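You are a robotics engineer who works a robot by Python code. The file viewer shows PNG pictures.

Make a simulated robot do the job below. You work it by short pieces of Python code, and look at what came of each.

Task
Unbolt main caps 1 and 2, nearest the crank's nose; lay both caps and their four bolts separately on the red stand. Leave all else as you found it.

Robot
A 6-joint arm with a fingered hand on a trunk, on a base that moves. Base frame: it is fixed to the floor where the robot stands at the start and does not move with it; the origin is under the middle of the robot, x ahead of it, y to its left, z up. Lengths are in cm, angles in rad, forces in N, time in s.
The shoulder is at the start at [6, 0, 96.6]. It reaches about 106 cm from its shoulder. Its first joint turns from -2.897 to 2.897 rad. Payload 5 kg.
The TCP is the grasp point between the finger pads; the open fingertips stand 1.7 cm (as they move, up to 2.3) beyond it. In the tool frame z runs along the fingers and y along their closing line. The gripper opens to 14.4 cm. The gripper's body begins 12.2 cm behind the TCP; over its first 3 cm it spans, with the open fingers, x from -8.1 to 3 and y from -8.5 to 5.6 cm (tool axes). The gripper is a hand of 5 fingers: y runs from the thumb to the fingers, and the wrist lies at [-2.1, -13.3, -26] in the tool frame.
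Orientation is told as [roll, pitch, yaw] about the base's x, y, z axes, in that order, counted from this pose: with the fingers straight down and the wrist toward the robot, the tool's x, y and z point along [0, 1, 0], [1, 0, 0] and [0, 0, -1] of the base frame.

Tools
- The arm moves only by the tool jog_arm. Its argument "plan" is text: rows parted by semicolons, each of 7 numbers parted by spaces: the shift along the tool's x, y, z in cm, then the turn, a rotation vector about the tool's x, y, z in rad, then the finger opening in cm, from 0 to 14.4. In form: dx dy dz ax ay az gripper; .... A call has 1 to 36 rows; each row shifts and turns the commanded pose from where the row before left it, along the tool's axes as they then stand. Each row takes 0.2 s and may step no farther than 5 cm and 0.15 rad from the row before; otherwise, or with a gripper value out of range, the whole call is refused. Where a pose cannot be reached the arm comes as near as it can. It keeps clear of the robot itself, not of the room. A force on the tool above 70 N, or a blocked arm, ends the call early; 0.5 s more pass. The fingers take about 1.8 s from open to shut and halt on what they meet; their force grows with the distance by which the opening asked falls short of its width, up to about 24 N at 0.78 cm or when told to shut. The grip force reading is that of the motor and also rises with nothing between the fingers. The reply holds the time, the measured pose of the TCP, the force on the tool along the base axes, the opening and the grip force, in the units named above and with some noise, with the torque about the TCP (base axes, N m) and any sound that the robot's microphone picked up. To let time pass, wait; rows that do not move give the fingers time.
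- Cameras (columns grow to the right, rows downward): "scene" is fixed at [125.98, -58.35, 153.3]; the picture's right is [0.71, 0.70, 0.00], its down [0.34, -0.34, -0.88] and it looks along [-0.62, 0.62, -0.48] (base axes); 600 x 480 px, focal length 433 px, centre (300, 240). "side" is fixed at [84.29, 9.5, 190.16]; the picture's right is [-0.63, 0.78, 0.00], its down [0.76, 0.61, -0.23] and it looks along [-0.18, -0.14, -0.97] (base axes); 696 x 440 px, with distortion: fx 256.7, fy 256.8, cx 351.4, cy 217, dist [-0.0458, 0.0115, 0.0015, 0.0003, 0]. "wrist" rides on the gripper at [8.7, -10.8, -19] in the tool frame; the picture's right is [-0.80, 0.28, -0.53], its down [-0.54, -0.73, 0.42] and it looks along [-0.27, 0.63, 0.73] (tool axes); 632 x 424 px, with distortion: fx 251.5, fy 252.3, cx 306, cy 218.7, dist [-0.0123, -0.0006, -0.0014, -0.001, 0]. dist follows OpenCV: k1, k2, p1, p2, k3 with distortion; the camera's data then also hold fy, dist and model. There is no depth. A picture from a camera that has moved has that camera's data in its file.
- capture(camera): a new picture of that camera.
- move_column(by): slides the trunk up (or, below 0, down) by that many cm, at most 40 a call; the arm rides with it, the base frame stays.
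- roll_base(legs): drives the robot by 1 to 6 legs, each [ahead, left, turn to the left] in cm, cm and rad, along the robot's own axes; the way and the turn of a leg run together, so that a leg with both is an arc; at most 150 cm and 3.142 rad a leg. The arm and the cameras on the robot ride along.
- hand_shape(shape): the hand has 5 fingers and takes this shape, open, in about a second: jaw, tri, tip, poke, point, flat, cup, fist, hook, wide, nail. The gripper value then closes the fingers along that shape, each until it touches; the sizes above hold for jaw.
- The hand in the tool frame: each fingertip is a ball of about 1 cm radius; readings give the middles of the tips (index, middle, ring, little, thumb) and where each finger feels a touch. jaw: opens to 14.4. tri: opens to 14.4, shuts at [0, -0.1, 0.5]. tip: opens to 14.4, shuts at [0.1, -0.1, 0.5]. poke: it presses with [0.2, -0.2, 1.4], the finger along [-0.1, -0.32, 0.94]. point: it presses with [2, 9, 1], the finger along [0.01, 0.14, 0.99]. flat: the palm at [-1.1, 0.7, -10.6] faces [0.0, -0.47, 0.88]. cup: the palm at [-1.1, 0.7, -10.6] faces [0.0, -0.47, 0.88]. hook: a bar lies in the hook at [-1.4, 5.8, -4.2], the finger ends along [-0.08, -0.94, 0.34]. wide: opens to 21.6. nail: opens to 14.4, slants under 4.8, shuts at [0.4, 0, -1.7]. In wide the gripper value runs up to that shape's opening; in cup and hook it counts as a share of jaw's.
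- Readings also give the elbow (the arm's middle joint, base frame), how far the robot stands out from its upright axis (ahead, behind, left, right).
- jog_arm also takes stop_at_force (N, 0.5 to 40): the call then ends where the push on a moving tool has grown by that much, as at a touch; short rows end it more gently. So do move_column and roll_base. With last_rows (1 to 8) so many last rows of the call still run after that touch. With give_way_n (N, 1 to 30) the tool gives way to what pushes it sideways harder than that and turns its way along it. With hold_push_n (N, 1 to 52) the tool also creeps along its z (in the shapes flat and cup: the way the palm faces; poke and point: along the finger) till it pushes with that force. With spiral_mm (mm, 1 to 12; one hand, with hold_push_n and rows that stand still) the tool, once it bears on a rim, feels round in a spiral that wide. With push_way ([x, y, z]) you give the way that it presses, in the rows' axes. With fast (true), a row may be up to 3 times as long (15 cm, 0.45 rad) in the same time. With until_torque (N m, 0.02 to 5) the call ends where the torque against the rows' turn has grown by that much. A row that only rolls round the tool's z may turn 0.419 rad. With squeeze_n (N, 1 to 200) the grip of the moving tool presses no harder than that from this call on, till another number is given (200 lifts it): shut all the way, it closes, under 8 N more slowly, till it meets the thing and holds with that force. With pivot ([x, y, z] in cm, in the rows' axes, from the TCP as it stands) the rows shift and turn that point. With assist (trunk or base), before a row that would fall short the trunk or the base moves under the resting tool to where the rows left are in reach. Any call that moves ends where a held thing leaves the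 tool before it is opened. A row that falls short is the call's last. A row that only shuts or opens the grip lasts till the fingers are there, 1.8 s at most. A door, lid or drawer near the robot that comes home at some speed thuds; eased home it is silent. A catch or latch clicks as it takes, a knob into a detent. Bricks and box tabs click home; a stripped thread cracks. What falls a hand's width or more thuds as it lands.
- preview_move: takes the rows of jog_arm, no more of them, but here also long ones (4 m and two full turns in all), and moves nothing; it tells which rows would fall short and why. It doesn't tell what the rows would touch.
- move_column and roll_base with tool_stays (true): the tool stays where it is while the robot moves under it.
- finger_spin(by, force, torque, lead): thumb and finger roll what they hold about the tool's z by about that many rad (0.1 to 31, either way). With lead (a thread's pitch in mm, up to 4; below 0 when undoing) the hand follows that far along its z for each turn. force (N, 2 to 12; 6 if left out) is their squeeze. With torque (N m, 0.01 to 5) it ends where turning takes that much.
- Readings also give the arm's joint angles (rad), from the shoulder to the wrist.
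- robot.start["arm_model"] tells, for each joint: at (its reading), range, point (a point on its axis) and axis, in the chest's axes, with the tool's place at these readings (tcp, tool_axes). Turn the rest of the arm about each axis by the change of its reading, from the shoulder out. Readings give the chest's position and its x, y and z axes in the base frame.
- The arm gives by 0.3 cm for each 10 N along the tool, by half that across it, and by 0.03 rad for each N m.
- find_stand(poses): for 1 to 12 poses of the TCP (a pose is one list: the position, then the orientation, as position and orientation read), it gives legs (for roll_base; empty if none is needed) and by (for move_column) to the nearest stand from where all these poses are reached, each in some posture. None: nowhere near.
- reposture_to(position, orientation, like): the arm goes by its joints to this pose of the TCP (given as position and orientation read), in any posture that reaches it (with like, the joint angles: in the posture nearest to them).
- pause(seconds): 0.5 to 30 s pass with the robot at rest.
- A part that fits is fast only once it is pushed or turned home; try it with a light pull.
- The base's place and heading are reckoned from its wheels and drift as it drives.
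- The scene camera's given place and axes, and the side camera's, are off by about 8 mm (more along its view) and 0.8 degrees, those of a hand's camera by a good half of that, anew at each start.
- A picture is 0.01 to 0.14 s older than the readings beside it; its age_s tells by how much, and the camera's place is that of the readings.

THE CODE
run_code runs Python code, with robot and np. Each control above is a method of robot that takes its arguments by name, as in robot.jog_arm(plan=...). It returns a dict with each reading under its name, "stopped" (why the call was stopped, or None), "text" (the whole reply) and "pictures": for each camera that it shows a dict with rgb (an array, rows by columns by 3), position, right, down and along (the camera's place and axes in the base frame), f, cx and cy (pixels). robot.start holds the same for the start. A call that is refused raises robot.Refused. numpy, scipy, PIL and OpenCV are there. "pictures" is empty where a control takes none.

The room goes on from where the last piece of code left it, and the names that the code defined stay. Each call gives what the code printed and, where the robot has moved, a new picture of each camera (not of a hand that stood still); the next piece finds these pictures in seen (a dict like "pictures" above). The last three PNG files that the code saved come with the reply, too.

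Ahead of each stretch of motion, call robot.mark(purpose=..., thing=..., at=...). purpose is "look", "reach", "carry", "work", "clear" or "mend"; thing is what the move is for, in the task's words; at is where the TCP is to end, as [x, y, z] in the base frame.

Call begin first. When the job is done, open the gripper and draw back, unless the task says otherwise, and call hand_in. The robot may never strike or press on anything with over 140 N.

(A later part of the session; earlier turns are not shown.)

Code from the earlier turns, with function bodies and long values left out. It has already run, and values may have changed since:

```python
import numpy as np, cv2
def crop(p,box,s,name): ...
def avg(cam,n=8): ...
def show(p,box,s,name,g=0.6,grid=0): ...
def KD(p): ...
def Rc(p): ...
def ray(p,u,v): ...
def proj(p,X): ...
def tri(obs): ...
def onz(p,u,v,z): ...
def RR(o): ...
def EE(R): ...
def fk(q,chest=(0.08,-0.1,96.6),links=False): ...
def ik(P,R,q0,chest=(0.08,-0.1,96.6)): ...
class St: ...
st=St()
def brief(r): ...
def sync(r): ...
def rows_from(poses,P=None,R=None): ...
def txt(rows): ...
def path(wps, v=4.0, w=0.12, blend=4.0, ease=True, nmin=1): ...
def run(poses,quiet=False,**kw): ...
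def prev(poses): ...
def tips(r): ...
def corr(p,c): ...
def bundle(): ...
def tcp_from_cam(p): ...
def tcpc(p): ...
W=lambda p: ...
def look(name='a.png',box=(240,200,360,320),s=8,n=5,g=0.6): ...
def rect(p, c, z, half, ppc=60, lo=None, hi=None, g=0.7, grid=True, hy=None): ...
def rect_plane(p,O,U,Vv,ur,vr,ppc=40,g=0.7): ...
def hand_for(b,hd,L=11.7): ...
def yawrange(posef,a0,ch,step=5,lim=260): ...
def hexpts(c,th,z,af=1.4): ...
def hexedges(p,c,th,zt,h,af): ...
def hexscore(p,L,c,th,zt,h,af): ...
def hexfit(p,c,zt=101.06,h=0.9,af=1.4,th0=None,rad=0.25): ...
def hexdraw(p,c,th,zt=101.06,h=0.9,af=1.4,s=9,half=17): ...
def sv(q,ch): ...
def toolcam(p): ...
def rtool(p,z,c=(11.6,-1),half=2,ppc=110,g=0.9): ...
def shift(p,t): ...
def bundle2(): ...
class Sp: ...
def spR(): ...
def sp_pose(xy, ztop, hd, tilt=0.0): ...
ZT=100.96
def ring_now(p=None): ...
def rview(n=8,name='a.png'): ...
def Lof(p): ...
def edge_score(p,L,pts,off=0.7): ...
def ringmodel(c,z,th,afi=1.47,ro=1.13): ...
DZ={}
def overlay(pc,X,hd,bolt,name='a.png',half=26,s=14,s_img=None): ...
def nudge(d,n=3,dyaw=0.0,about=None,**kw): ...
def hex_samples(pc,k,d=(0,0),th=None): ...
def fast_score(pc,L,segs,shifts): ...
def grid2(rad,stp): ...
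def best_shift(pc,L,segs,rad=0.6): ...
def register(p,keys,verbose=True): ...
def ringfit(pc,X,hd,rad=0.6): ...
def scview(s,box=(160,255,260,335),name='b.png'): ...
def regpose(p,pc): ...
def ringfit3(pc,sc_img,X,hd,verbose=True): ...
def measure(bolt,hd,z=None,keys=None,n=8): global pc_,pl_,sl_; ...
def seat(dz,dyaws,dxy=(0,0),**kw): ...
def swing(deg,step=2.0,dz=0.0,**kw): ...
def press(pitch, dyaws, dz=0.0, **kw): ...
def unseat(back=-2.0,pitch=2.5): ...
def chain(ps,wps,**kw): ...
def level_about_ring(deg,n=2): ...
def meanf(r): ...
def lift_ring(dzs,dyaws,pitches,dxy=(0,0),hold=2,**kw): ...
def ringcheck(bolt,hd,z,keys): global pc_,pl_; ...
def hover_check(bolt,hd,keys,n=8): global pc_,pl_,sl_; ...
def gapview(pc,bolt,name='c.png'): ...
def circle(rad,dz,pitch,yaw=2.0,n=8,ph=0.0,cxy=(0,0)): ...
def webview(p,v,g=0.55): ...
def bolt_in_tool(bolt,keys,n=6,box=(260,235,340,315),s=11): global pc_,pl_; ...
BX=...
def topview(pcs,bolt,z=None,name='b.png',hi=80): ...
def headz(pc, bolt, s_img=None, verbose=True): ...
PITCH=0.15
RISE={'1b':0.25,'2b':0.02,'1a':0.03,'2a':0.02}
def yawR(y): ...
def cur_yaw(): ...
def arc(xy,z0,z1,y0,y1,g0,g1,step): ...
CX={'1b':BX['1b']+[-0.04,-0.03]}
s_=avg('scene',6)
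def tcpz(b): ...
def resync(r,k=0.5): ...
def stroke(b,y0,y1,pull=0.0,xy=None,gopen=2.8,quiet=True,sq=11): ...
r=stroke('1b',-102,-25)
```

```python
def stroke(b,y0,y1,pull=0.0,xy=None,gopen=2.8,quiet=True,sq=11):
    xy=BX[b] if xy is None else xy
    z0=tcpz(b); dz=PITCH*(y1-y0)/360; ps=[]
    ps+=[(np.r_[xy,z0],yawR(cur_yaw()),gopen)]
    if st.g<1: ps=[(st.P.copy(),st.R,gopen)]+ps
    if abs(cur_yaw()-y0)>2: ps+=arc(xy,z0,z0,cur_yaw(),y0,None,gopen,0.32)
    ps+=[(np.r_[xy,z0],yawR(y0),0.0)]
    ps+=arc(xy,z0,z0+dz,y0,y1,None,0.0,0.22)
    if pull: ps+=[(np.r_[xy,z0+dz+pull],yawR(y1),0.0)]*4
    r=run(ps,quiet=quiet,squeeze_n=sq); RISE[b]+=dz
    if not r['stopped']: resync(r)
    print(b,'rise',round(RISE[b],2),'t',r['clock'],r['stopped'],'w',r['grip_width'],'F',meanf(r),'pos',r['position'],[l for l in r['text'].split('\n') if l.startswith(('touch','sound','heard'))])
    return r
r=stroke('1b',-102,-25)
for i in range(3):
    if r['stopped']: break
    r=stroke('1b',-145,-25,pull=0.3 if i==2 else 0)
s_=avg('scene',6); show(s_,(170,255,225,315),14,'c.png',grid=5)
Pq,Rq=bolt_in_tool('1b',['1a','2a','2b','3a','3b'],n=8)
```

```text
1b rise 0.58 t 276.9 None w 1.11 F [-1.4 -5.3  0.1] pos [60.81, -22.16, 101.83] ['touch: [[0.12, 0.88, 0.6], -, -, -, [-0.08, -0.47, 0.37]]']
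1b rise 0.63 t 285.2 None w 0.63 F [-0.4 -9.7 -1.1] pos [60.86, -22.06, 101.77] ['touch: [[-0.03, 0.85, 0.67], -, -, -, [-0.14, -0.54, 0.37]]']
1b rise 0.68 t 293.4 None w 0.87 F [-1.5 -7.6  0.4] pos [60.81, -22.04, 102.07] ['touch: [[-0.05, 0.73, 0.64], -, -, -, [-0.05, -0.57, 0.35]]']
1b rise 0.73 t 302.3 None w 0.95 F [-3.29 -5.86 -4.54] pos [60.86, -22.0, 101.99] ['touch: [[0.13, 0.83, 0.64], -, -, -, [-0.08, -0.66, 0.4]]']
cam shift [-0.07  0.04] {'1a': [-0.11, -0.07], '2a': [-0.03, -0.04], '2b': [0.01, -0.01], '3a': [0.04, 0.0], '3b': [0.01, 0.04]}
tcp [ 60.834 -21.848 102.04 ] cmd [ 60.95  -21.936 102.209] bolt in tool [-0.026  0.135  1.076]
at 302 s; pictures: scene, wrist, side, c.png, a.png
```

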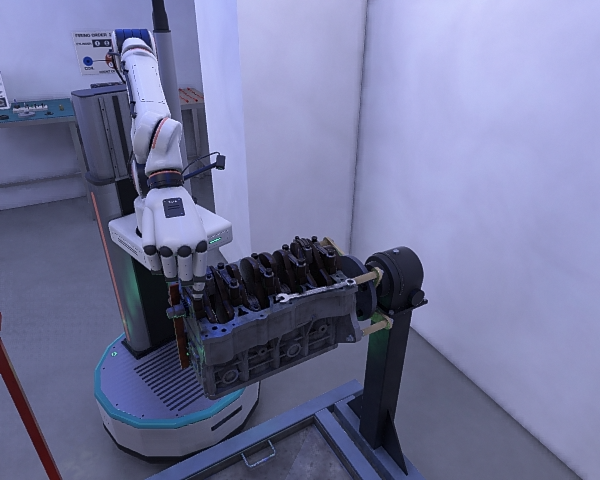

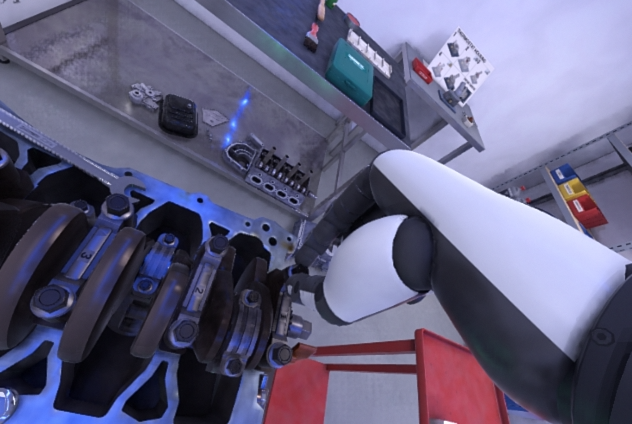

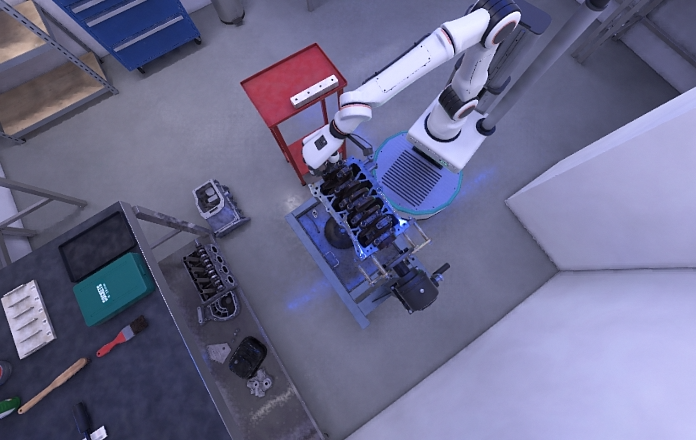

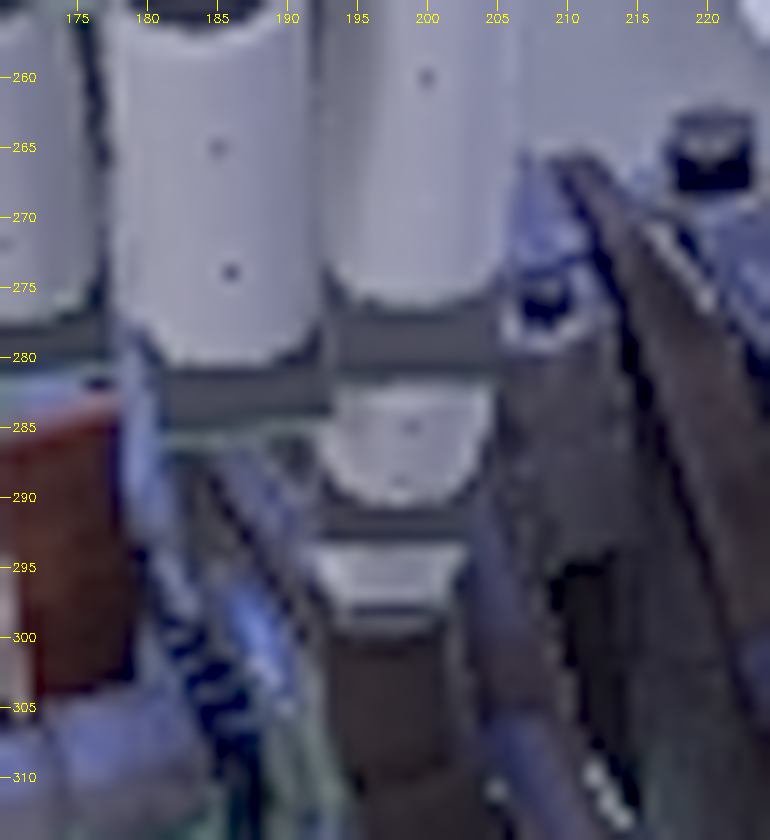

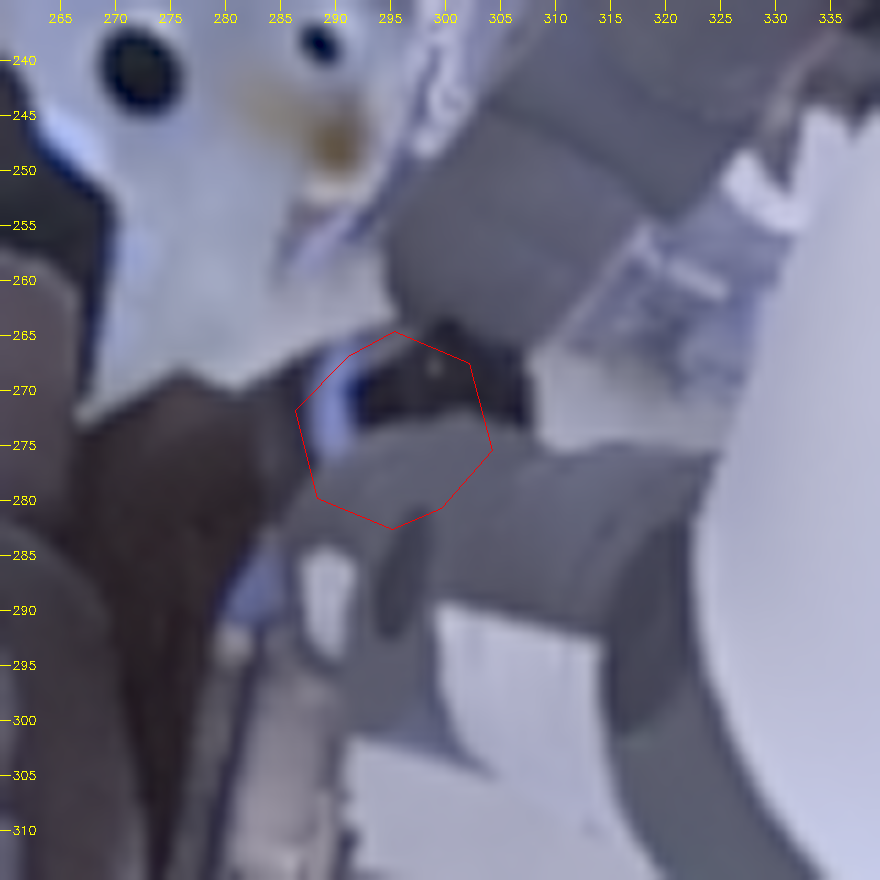

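```python
st.P=Pq.copy()+[0.05,0.09,0.13]
r=run([(st.P.copy(),st.R,2.2),(np.r_[BX['1b'],102.05],st.R,2.2)],quiet=True)
Pq,Rq=bolt_in_tool('1b',['1a','2a','2b','3a','3b'],n=8); DZ['1b']=0.6; b0=headz(pc_,'1b')
r=robot.finger_spin(by=-12,force=8); brief(r); st.g=r['grip_width']
Pq,Rq=bolt_in_tool('1b',['1a','2a','2b','3a','3b'],n=8); b1=headz(pc_,'1b')
```

```text
cam shift [-0.06  0.09] {'1a': [-0.13, -0.16], '2a': [-0.06, -0.1], '2b': [0.02, -0.05], '3a': [0.01, 0.0], '3b': [0.0, 0.04]}
tcp [ 61.054 -21.801 102.242] cmd [ 60.99 -21.96 102.05] bolt in tool [-0.162 -0.046  1.278]
hex 56 rise 0.86 score 37.8
stopped: None | clock: 331.9 | position: [61.08, -22.0, 102.23] | orientation: [-0.002, 0.0, -0.432] | contact_force: [0.0, -0.1, -0.6] | wrist_torque: [0.02, 0.0, -0.05] | grip_width: 0.88 | finger_force: 0.0
    mean force: [0.14, -0.35, 0.4]
    fingertips: [[0.75, 1.56, 0.71], [-1.16, -0.35, -7.15], [-3.47, -0.79, -8.38], [-5.1, -0.98, -9.27], [-0.77, -1.82, 0.52]]
    fingers rolled: -10.385
    strokes: 12
cam shift [ 0.04 -0.04] {'1a': [-0.13, -0.16], '2a': [-0.07, -0.09], '2b': [0.01, -0.08], '3a': [0.01, 0.0], '3b': [0.02, 0.04]}
tcp [ 61.075 -21.839 102.326] cmd [ 60.99 -21.96 102.05] bolt in tool [-0.138 -0.08   1.362]
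hex 56 rise 1.22 score 33.2
at 332 s; pictures: scene, wrist, side, a.png
```

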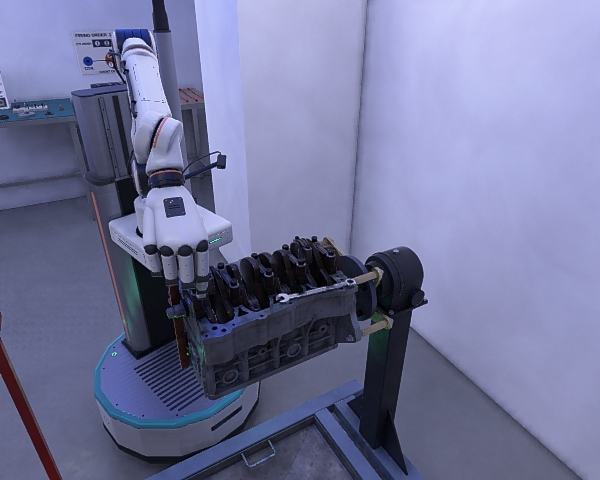

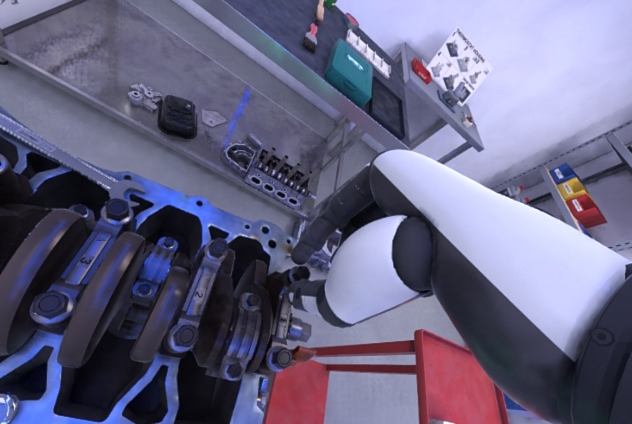

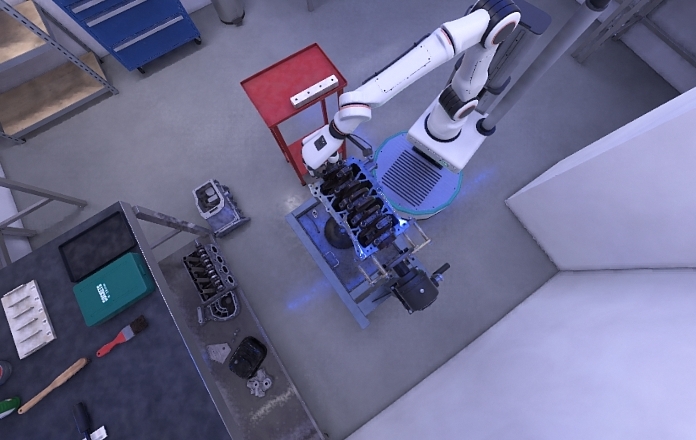

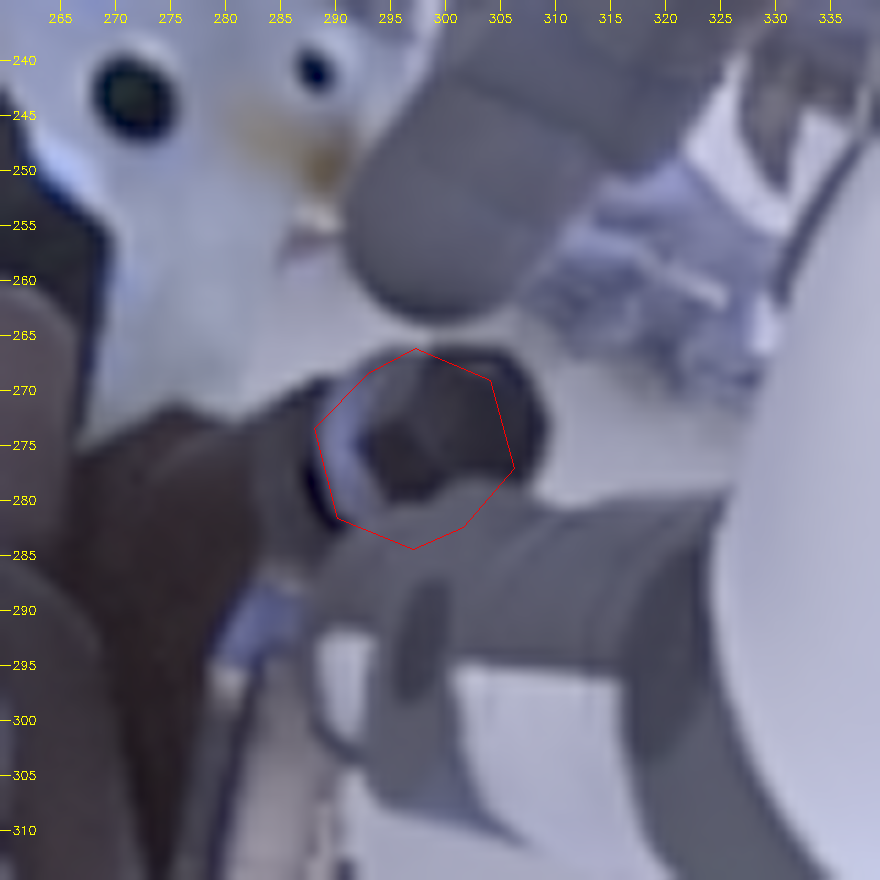

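```python
def pulltest(z,dz=0.35,sq=11):
    a=np.r_[st.P[:2],z]
    r=run([(a,st.R,max(st.g,1.5)),(a,st.R,0.0),(a+[0,0,dz/2],st.R,0.0)]+[(a+[0,0,dz],st.R,0.0)]*4,squeeze_n=sq,quiet=True)
    print('pull: F',meanf(r),'w',r['grip_width'],'pos',r['position'],r['stopped'],[l for l in r['text'].split('\n') if l.startswith(('touch','sound','heard'))]); return r
st.P=np.array([61.05,-21.92,102.25])
r=run([(np.r_[60.99,-21.98,102.45],st.R,1.6)],quiet=True)
r=pulltest(102.45)
Pq,Rq=bolt_in_tool('1b',['1a','2a','2b','3a','3b'],n=8); DZ['1b']=1.1; b1=headz(pc_,'1b')
```

```text
pull: F [-1.97  1.33 -6.25] w 1.04 pos [61.08, -21.96, 102.55] None ['touch: [[-0.15, 0.62, 0.46], -, -, -, [-0.01, -0.85, 0.53]]']
cam shift [-0.04  0.06] {'1a': [-0.06, -0.06], '2a': [-0.02, -0.01], '2b': [0.01, -0.01], '3a': [0.06, 0.0], '3b': [0.02, 0.05]}
tcp [ 61.074 -21.825 102.493] cmd [ 60.99 -21.98 102.8 ] bolt in tool [-0.149 -0.07   1.53 ]
hex 28 rise 0.98 score 26.0
at 335 s; pictures: scene, wrist, side, a.png
```

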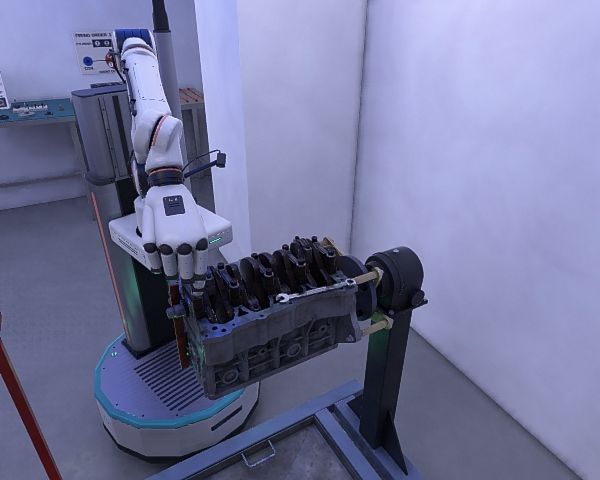

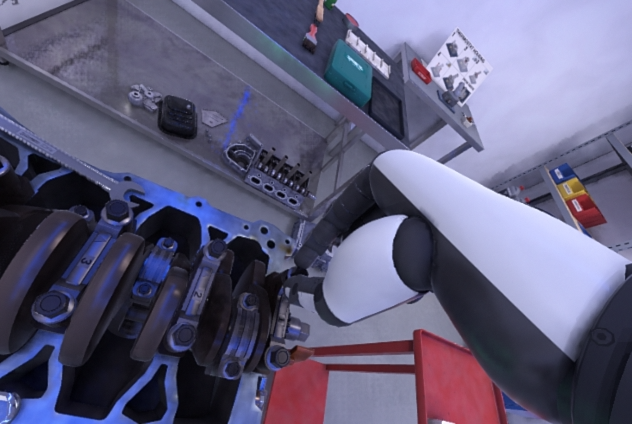

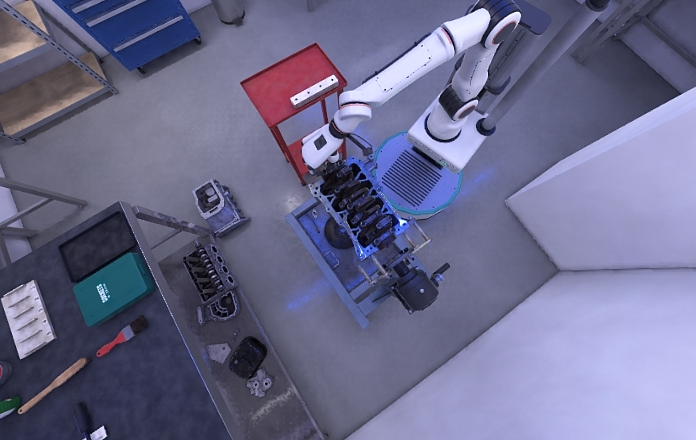

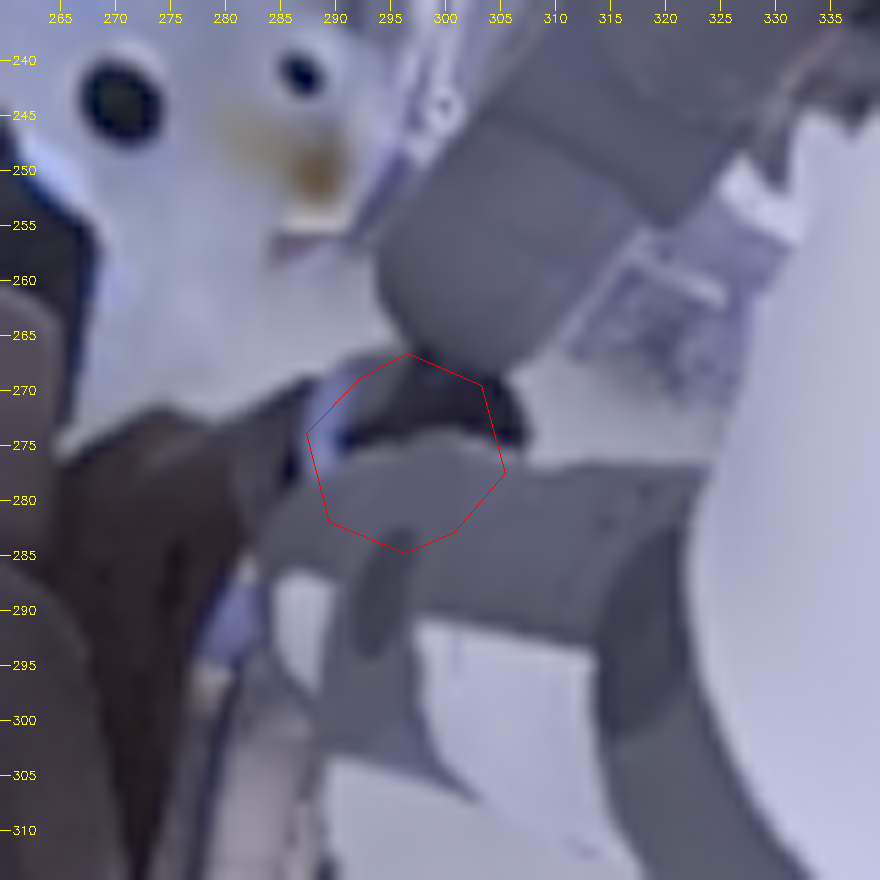

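```python
def spin(b,z,by=-12,keys=None,force=8,xy=None):
    xy=st.P[:2] if xy is None else xy
    r=run([(np.r_[xy,z],st.R,1.9)],quiet=True) if st.g<1 or abs(st.P[2]-z)>0.05 else None
    r=robot.finger_spin(by=by,force=force); st.g=r['grip_width']; st.last=r
    print('spin: t',r['clock'],r['stopped'],'pos',r['position'],r['orientation'],'w',r['grip_width'],'F',meanf(r),[l for l in r['text'].split('\n') if l.startswith(('touch','sound','heard','fingers rolled','strokes','fingertips'))])
    Pq,Rq=bolt_in_tool(b,keys or [k for k in ['1a','1b','2a','2b','3a','3b'] if k!=b and k not in GONE],n=8); bb=headz(pc_,b); return r,bb
GONE=set()
r,bb=spin('1b',102.5,xy=np.array([60.95,-21.97]))
```

```text
spin: t 362.1 None pos [61.14, -22.15, 102.45] [-0.002, 0.0, -0.432] w 1.59 F [-1.41  0.74  0.18] ['fingertips: [[0.85, 1.76, 0.65], [-1.21, -0.55, -7.17], [-3.45, -0.93, -8.35], [-5.2, -1.0, -9.25], [-0.59, -1.87, 0.38]]', 'fingers rolled: -10.542', 'strokes: 12']
cam shift [-0.06 -0.02] {'1a': [-0.07, -0.08], '2a': [-0.03, -0.02], '2b': [0.02, -0.02], '3a': [0.05, 0.01], '3b': [0.02, 0.06]}
tcp [ 61.037 -21.904 102.513] cmd [ 60.95 -21.97 102.5 ] bolt in tool [-0.059 -0.072  1.549]
hex 56 rise 1.48 score 39.3
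at 362 s; pictures: scene, wrist, side, a.png
```

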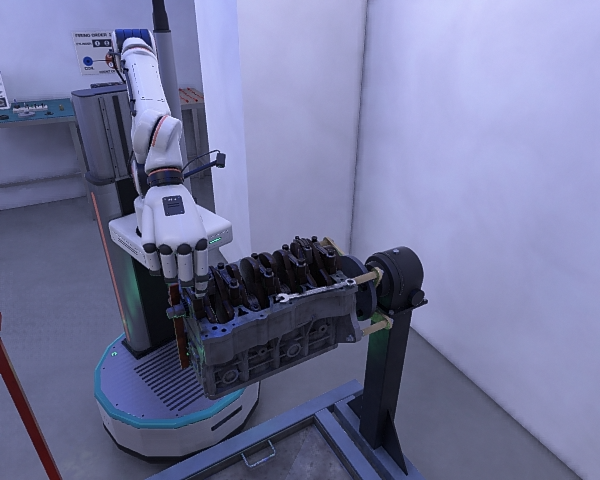

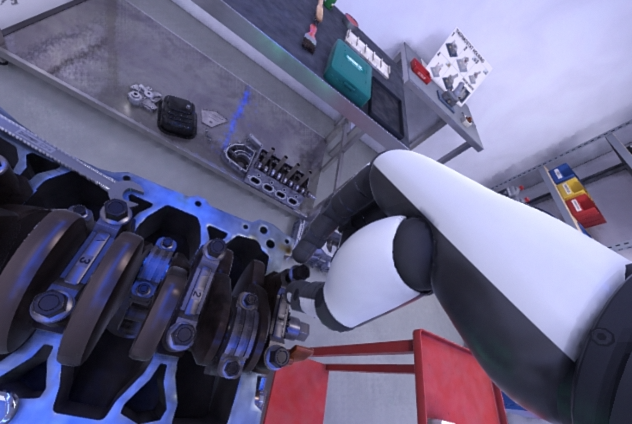

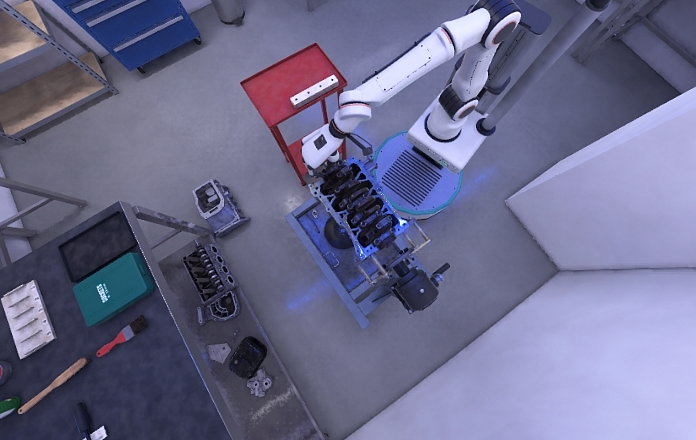

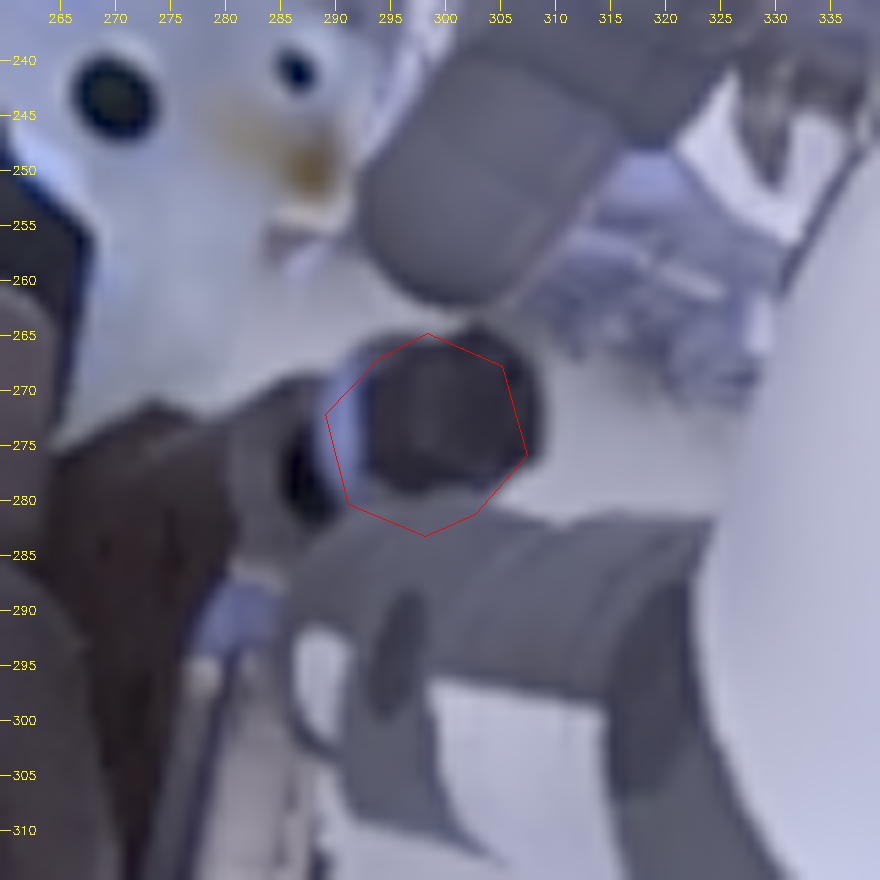

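```python
print(st.P, EE(st.R), st.g)
p=avg('wrist',2)
show(p,(0,0,632,424),2,'w.png')
```

```text
[ 60.95 -21.97 102.5 ] [ 0.     0.    -0.436] 1.59
at 362 s; pictures: w.png
```

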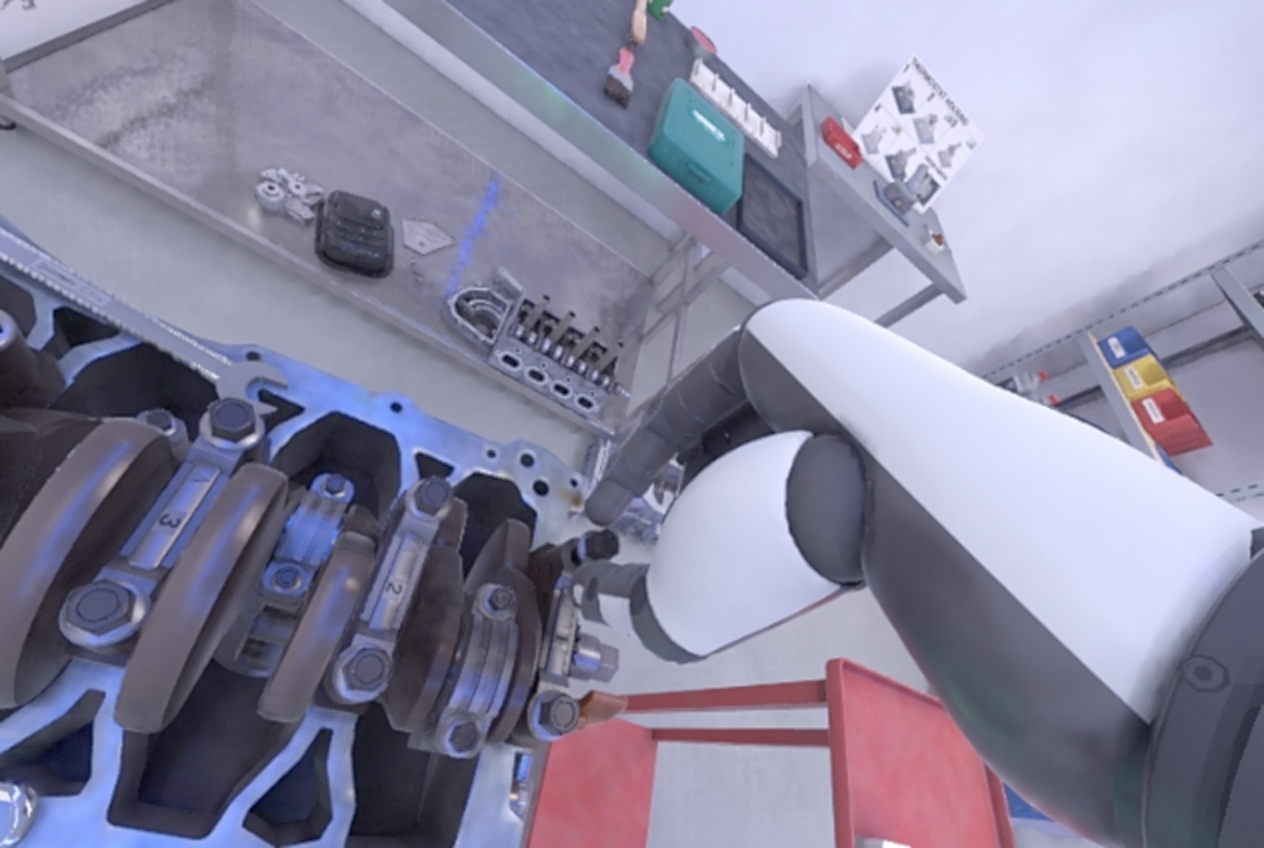

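```python
robot.mark(purpose='work',thing='far bolt of main cap 1',at=[60.95,-21.97,103.0])
r=pulltest(102.6)
Pq,Rq=bolt_in_tool('1b',['1a','2a','2b','3a','3b'],n=8); bb=headz(pc_,'1b')
```

```text
pull: F [-0.28 -0.39 -6.37] w 0.75 pos [61.05, -22.03, 102.78] None ['touch: [[0.07, 0.6, 0.61], -, -, -, [-0.06, -0.66, 0.52]]']
cam shift [0.02 0.07] {'1a': [-0.09, -0.09], '2a': [-0.04, -0.03], '2b': [0.01, -0.03], '3a': [0.03, 0.01], '3b': [0.04, 0.07]}
tcp [ 61.013 -21.859 102.688] cmd [ 60.95 -21.97 102.95] bolt in tool [-0.092 -0.031  1.724]
hex 12 rise 1.52 score 27.6
at 364 s; pictures: scene, wrist, side, a.png
```

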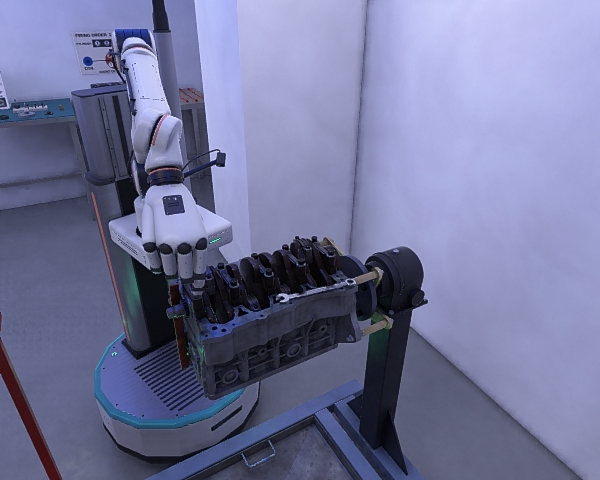

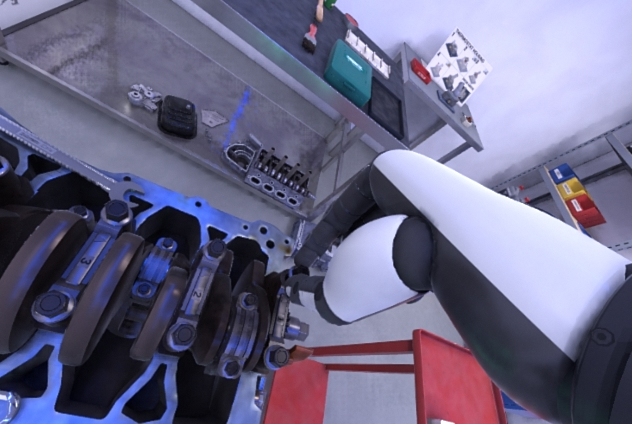

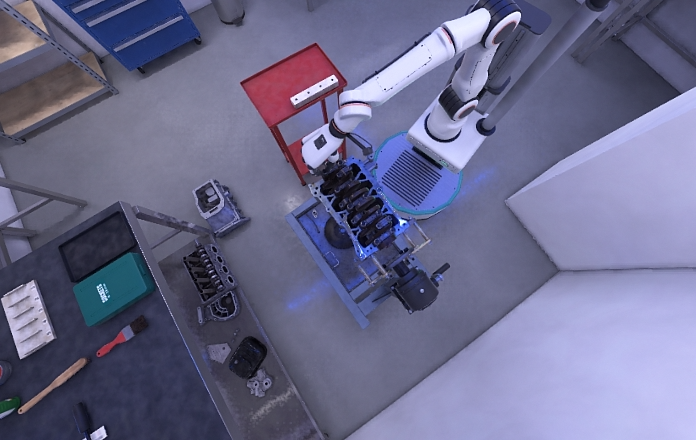

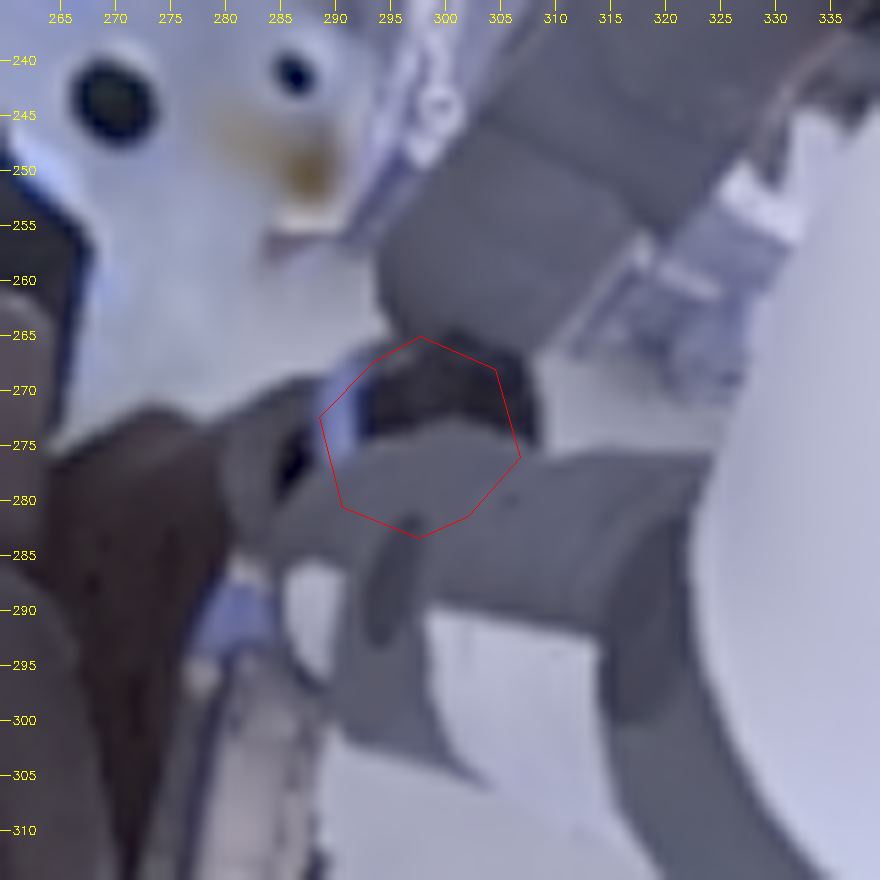

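```python
DZ['1b']=1.4
robot.mark(purpose='work',thing='far bolt of main cap 1',at=[60.95,-21.97,102.8])
r,bb=spin('1b',102.8)
print(r['text'])
```

```text
spin: t 392.8 None pos [61.05, -21.96, 102.83] [-0.002, 0.0, -0.432] w 1.1 F [ 0.22 -0.61 -0.1 ] ['fingertips: [[0.69, 1.74, 0.6], [-1.2, -0.59, -7.15], [-3.46, -0.78, -8.43], [-5.03, -0.97, -9.34], [-0.62, -1.89, 0.53]]', 'fingers rolled: -10.612', 'strokes: 12']
cam shift [-0.12  0.03] {'1a': [-0.05, -0.02], '2a': [-0.01, -0.01], '2b': [0.0, -0.03], '3a': [0.06, -0.03], '3b': [-0.01, 0.03]}
tcp [ 61.058 -21.805 102.69 ] cmd [ 60.95 -21.97 102.8 ] bolt in tool [-0.156 -0.053  1.727]
hex 24 rise 1.78 score 34.0
clock: 392.8
position: [61.05, -21.96, 102.83]
orientation: [-0.002, 0.0, -0.432]
contact_force: [-0.2, -0.1, 0.3]
mean force: [0.22, -0.61, -0.1]
wrist_torque: [0.03, 0.01, -0.03]
grip_width: 1.1
finger_force: 0.2
shape: tip
fingertips: [[0.69, 1.74, 0.6], [-1.2, -0.59, -7.15], [-3.46, -0.78, -8.43], [-5.03, -0.97, -9.34], [-0.62, -1.89, 0.53]]
joint angles: [0.41, 0.058, 0.0, 1.871, -0.197, 0.656, -0.127]
elbow: [11.47, -2.55, 139.44]
trunk travel left (down, up): [-45.4, 13.6]
robot x, y, heading: [-0.04, -0.35, -0.002]
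stands out: [67.0, 31.9, 31.9, 31.9]
chest position: [0.01, 0.03, 104.5]
chest axes: [[1.0, 0.0, -0.0008], [0.0, 1.0, 0.0001], [0.0008, -0.0001, 1.0]]
fingers rolled: -10.612
strokes: 12
at 393 s; pictures: scene, wrist, side, a.png
```

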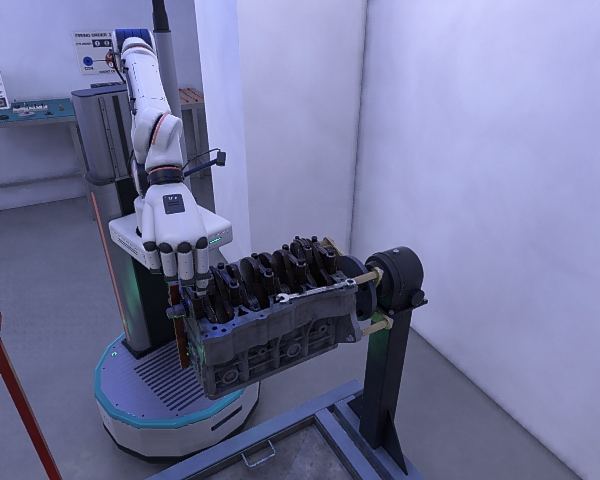

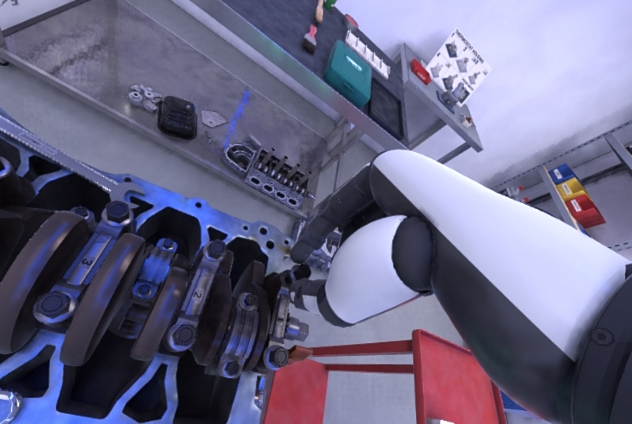

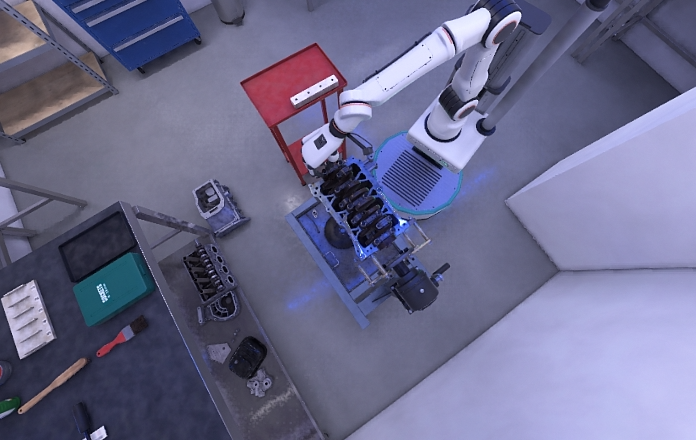

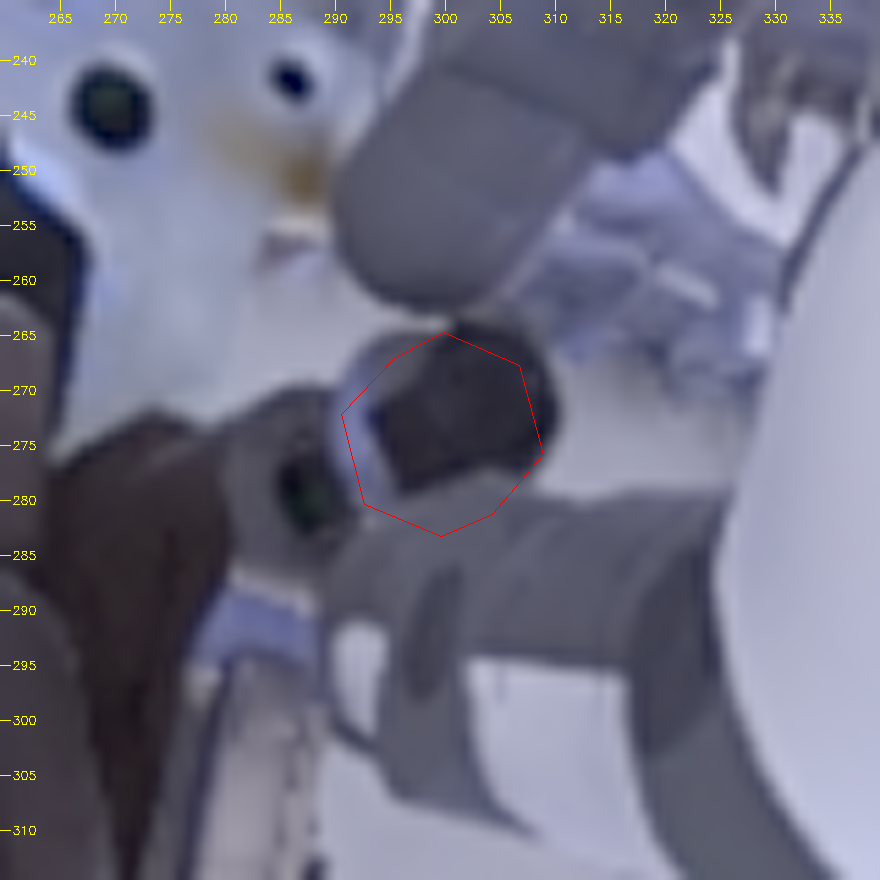

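```python
DZ['1b']=1.65
robot.mark(purpose='work',thing='far bolt of main cap 1',at=[60.95,-22.0,103.15])
r,bb=spin('1b',103.15,xy=np.array([60.93,-22.03]))
```

```text
spin: t 420.0 None pos [61.04, -21.96, 103.19] [-0.002, 0.0, -0.432] w 1.39 F [0.09 0.14 0.13] ['fingertips: [[0.64, 1.74, 0.72], [-1.3, -0.41, -7.14], [-3.48, -0.89, -8.34], [-5.2, -0.88, -9.28], [-0.63, -1.9, 0.41]]', 'fingers rolled: -10.577', 'strokes: 12']
cam shift [ 0.01 -0.  ] {'1a': [-0.16, -0.16], '2a': [-0.08, -0.07], '2b': [-0.01, -0.08], '3a': [0.03, -0.01], '3b': [0.02, 0.02]}
tcp [ 60.917 -21.927 103.241] cmd [ 60.93 -22.03 103.15] bolt in tool [0.011 0.028 2.277]
hex 36 rise 2.01 score 36.6
at 420 s; pictures: scene, wrist, side, a.png
```

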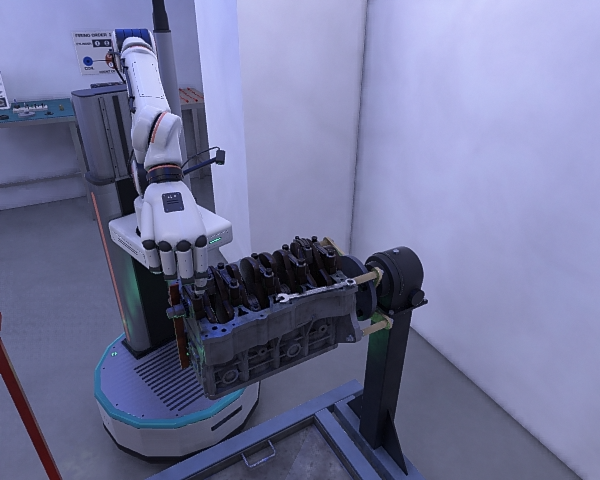

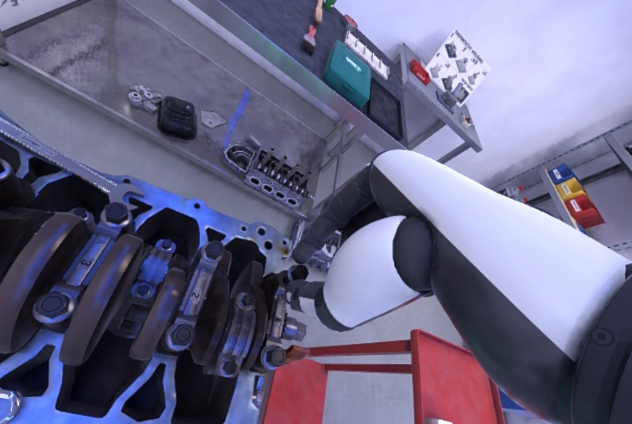

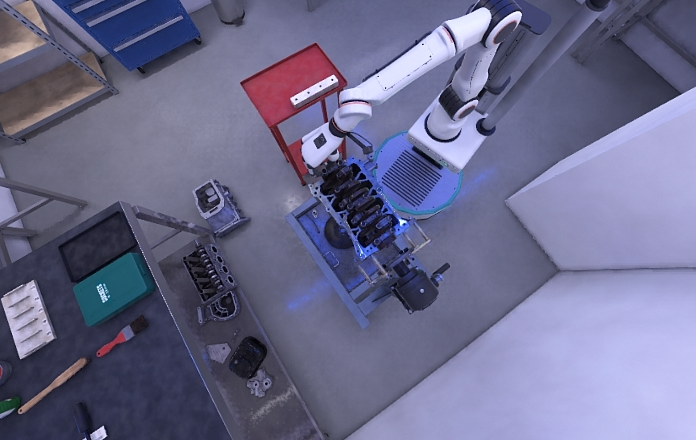

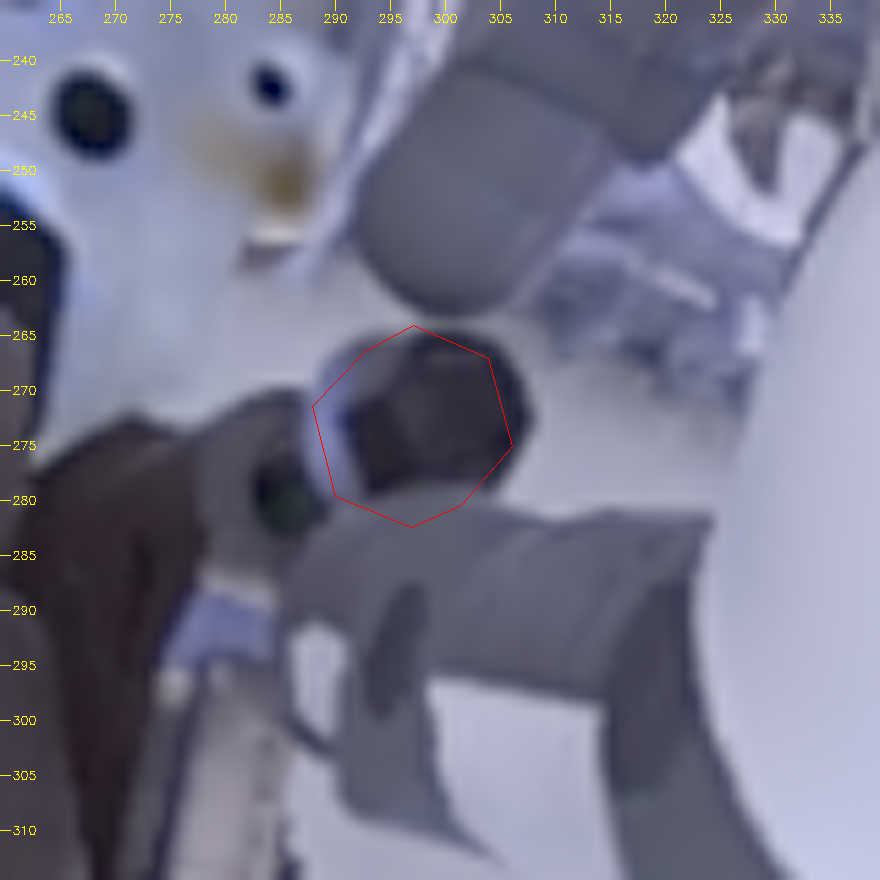

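```python
DZ['1b']=1.9
robot.mark(purpose='work',thing='far bolt of main cap 1',at=[60.95,-22.0,103.4])
r,bb=spin('1b',103.4,xy=np.array([60.93,-22.03]))
```

```text
spin: t 447.1 None pos [60.98, -22.08, 103.38] [-0.002, 0.0, -0.432] w 1.54 F [-0.2  -0.11  0.2 ] ['fingertips: [[0.83, 1.69, 0.61], [-1.22, -0.46, -7.23], [-3.52, -0.9, -8.19], [-5.03, -0.94, -9.24], [-0.73, -1.81, 0.38]]', 'fingers rolled: -10.21', 'strokes: 12']
cam shift [0.03 0.18] {'1a': [-0.08, -0.11], '2a': [-0.03, -0.04], '2b': [0.02, -0.04], '3a': [0.04, 0.01], '3b': [0.03, 0.06]}
tcp [ 60.983 -21.889 103.466] cmd [ 60.93 -22.03 103.4 ] bolt in tool [-0.05  -0.019  2.502]
hex 32 rise 1.9 score 37.7
at 447 s; pictures: scene, wrist, side, a.png
```

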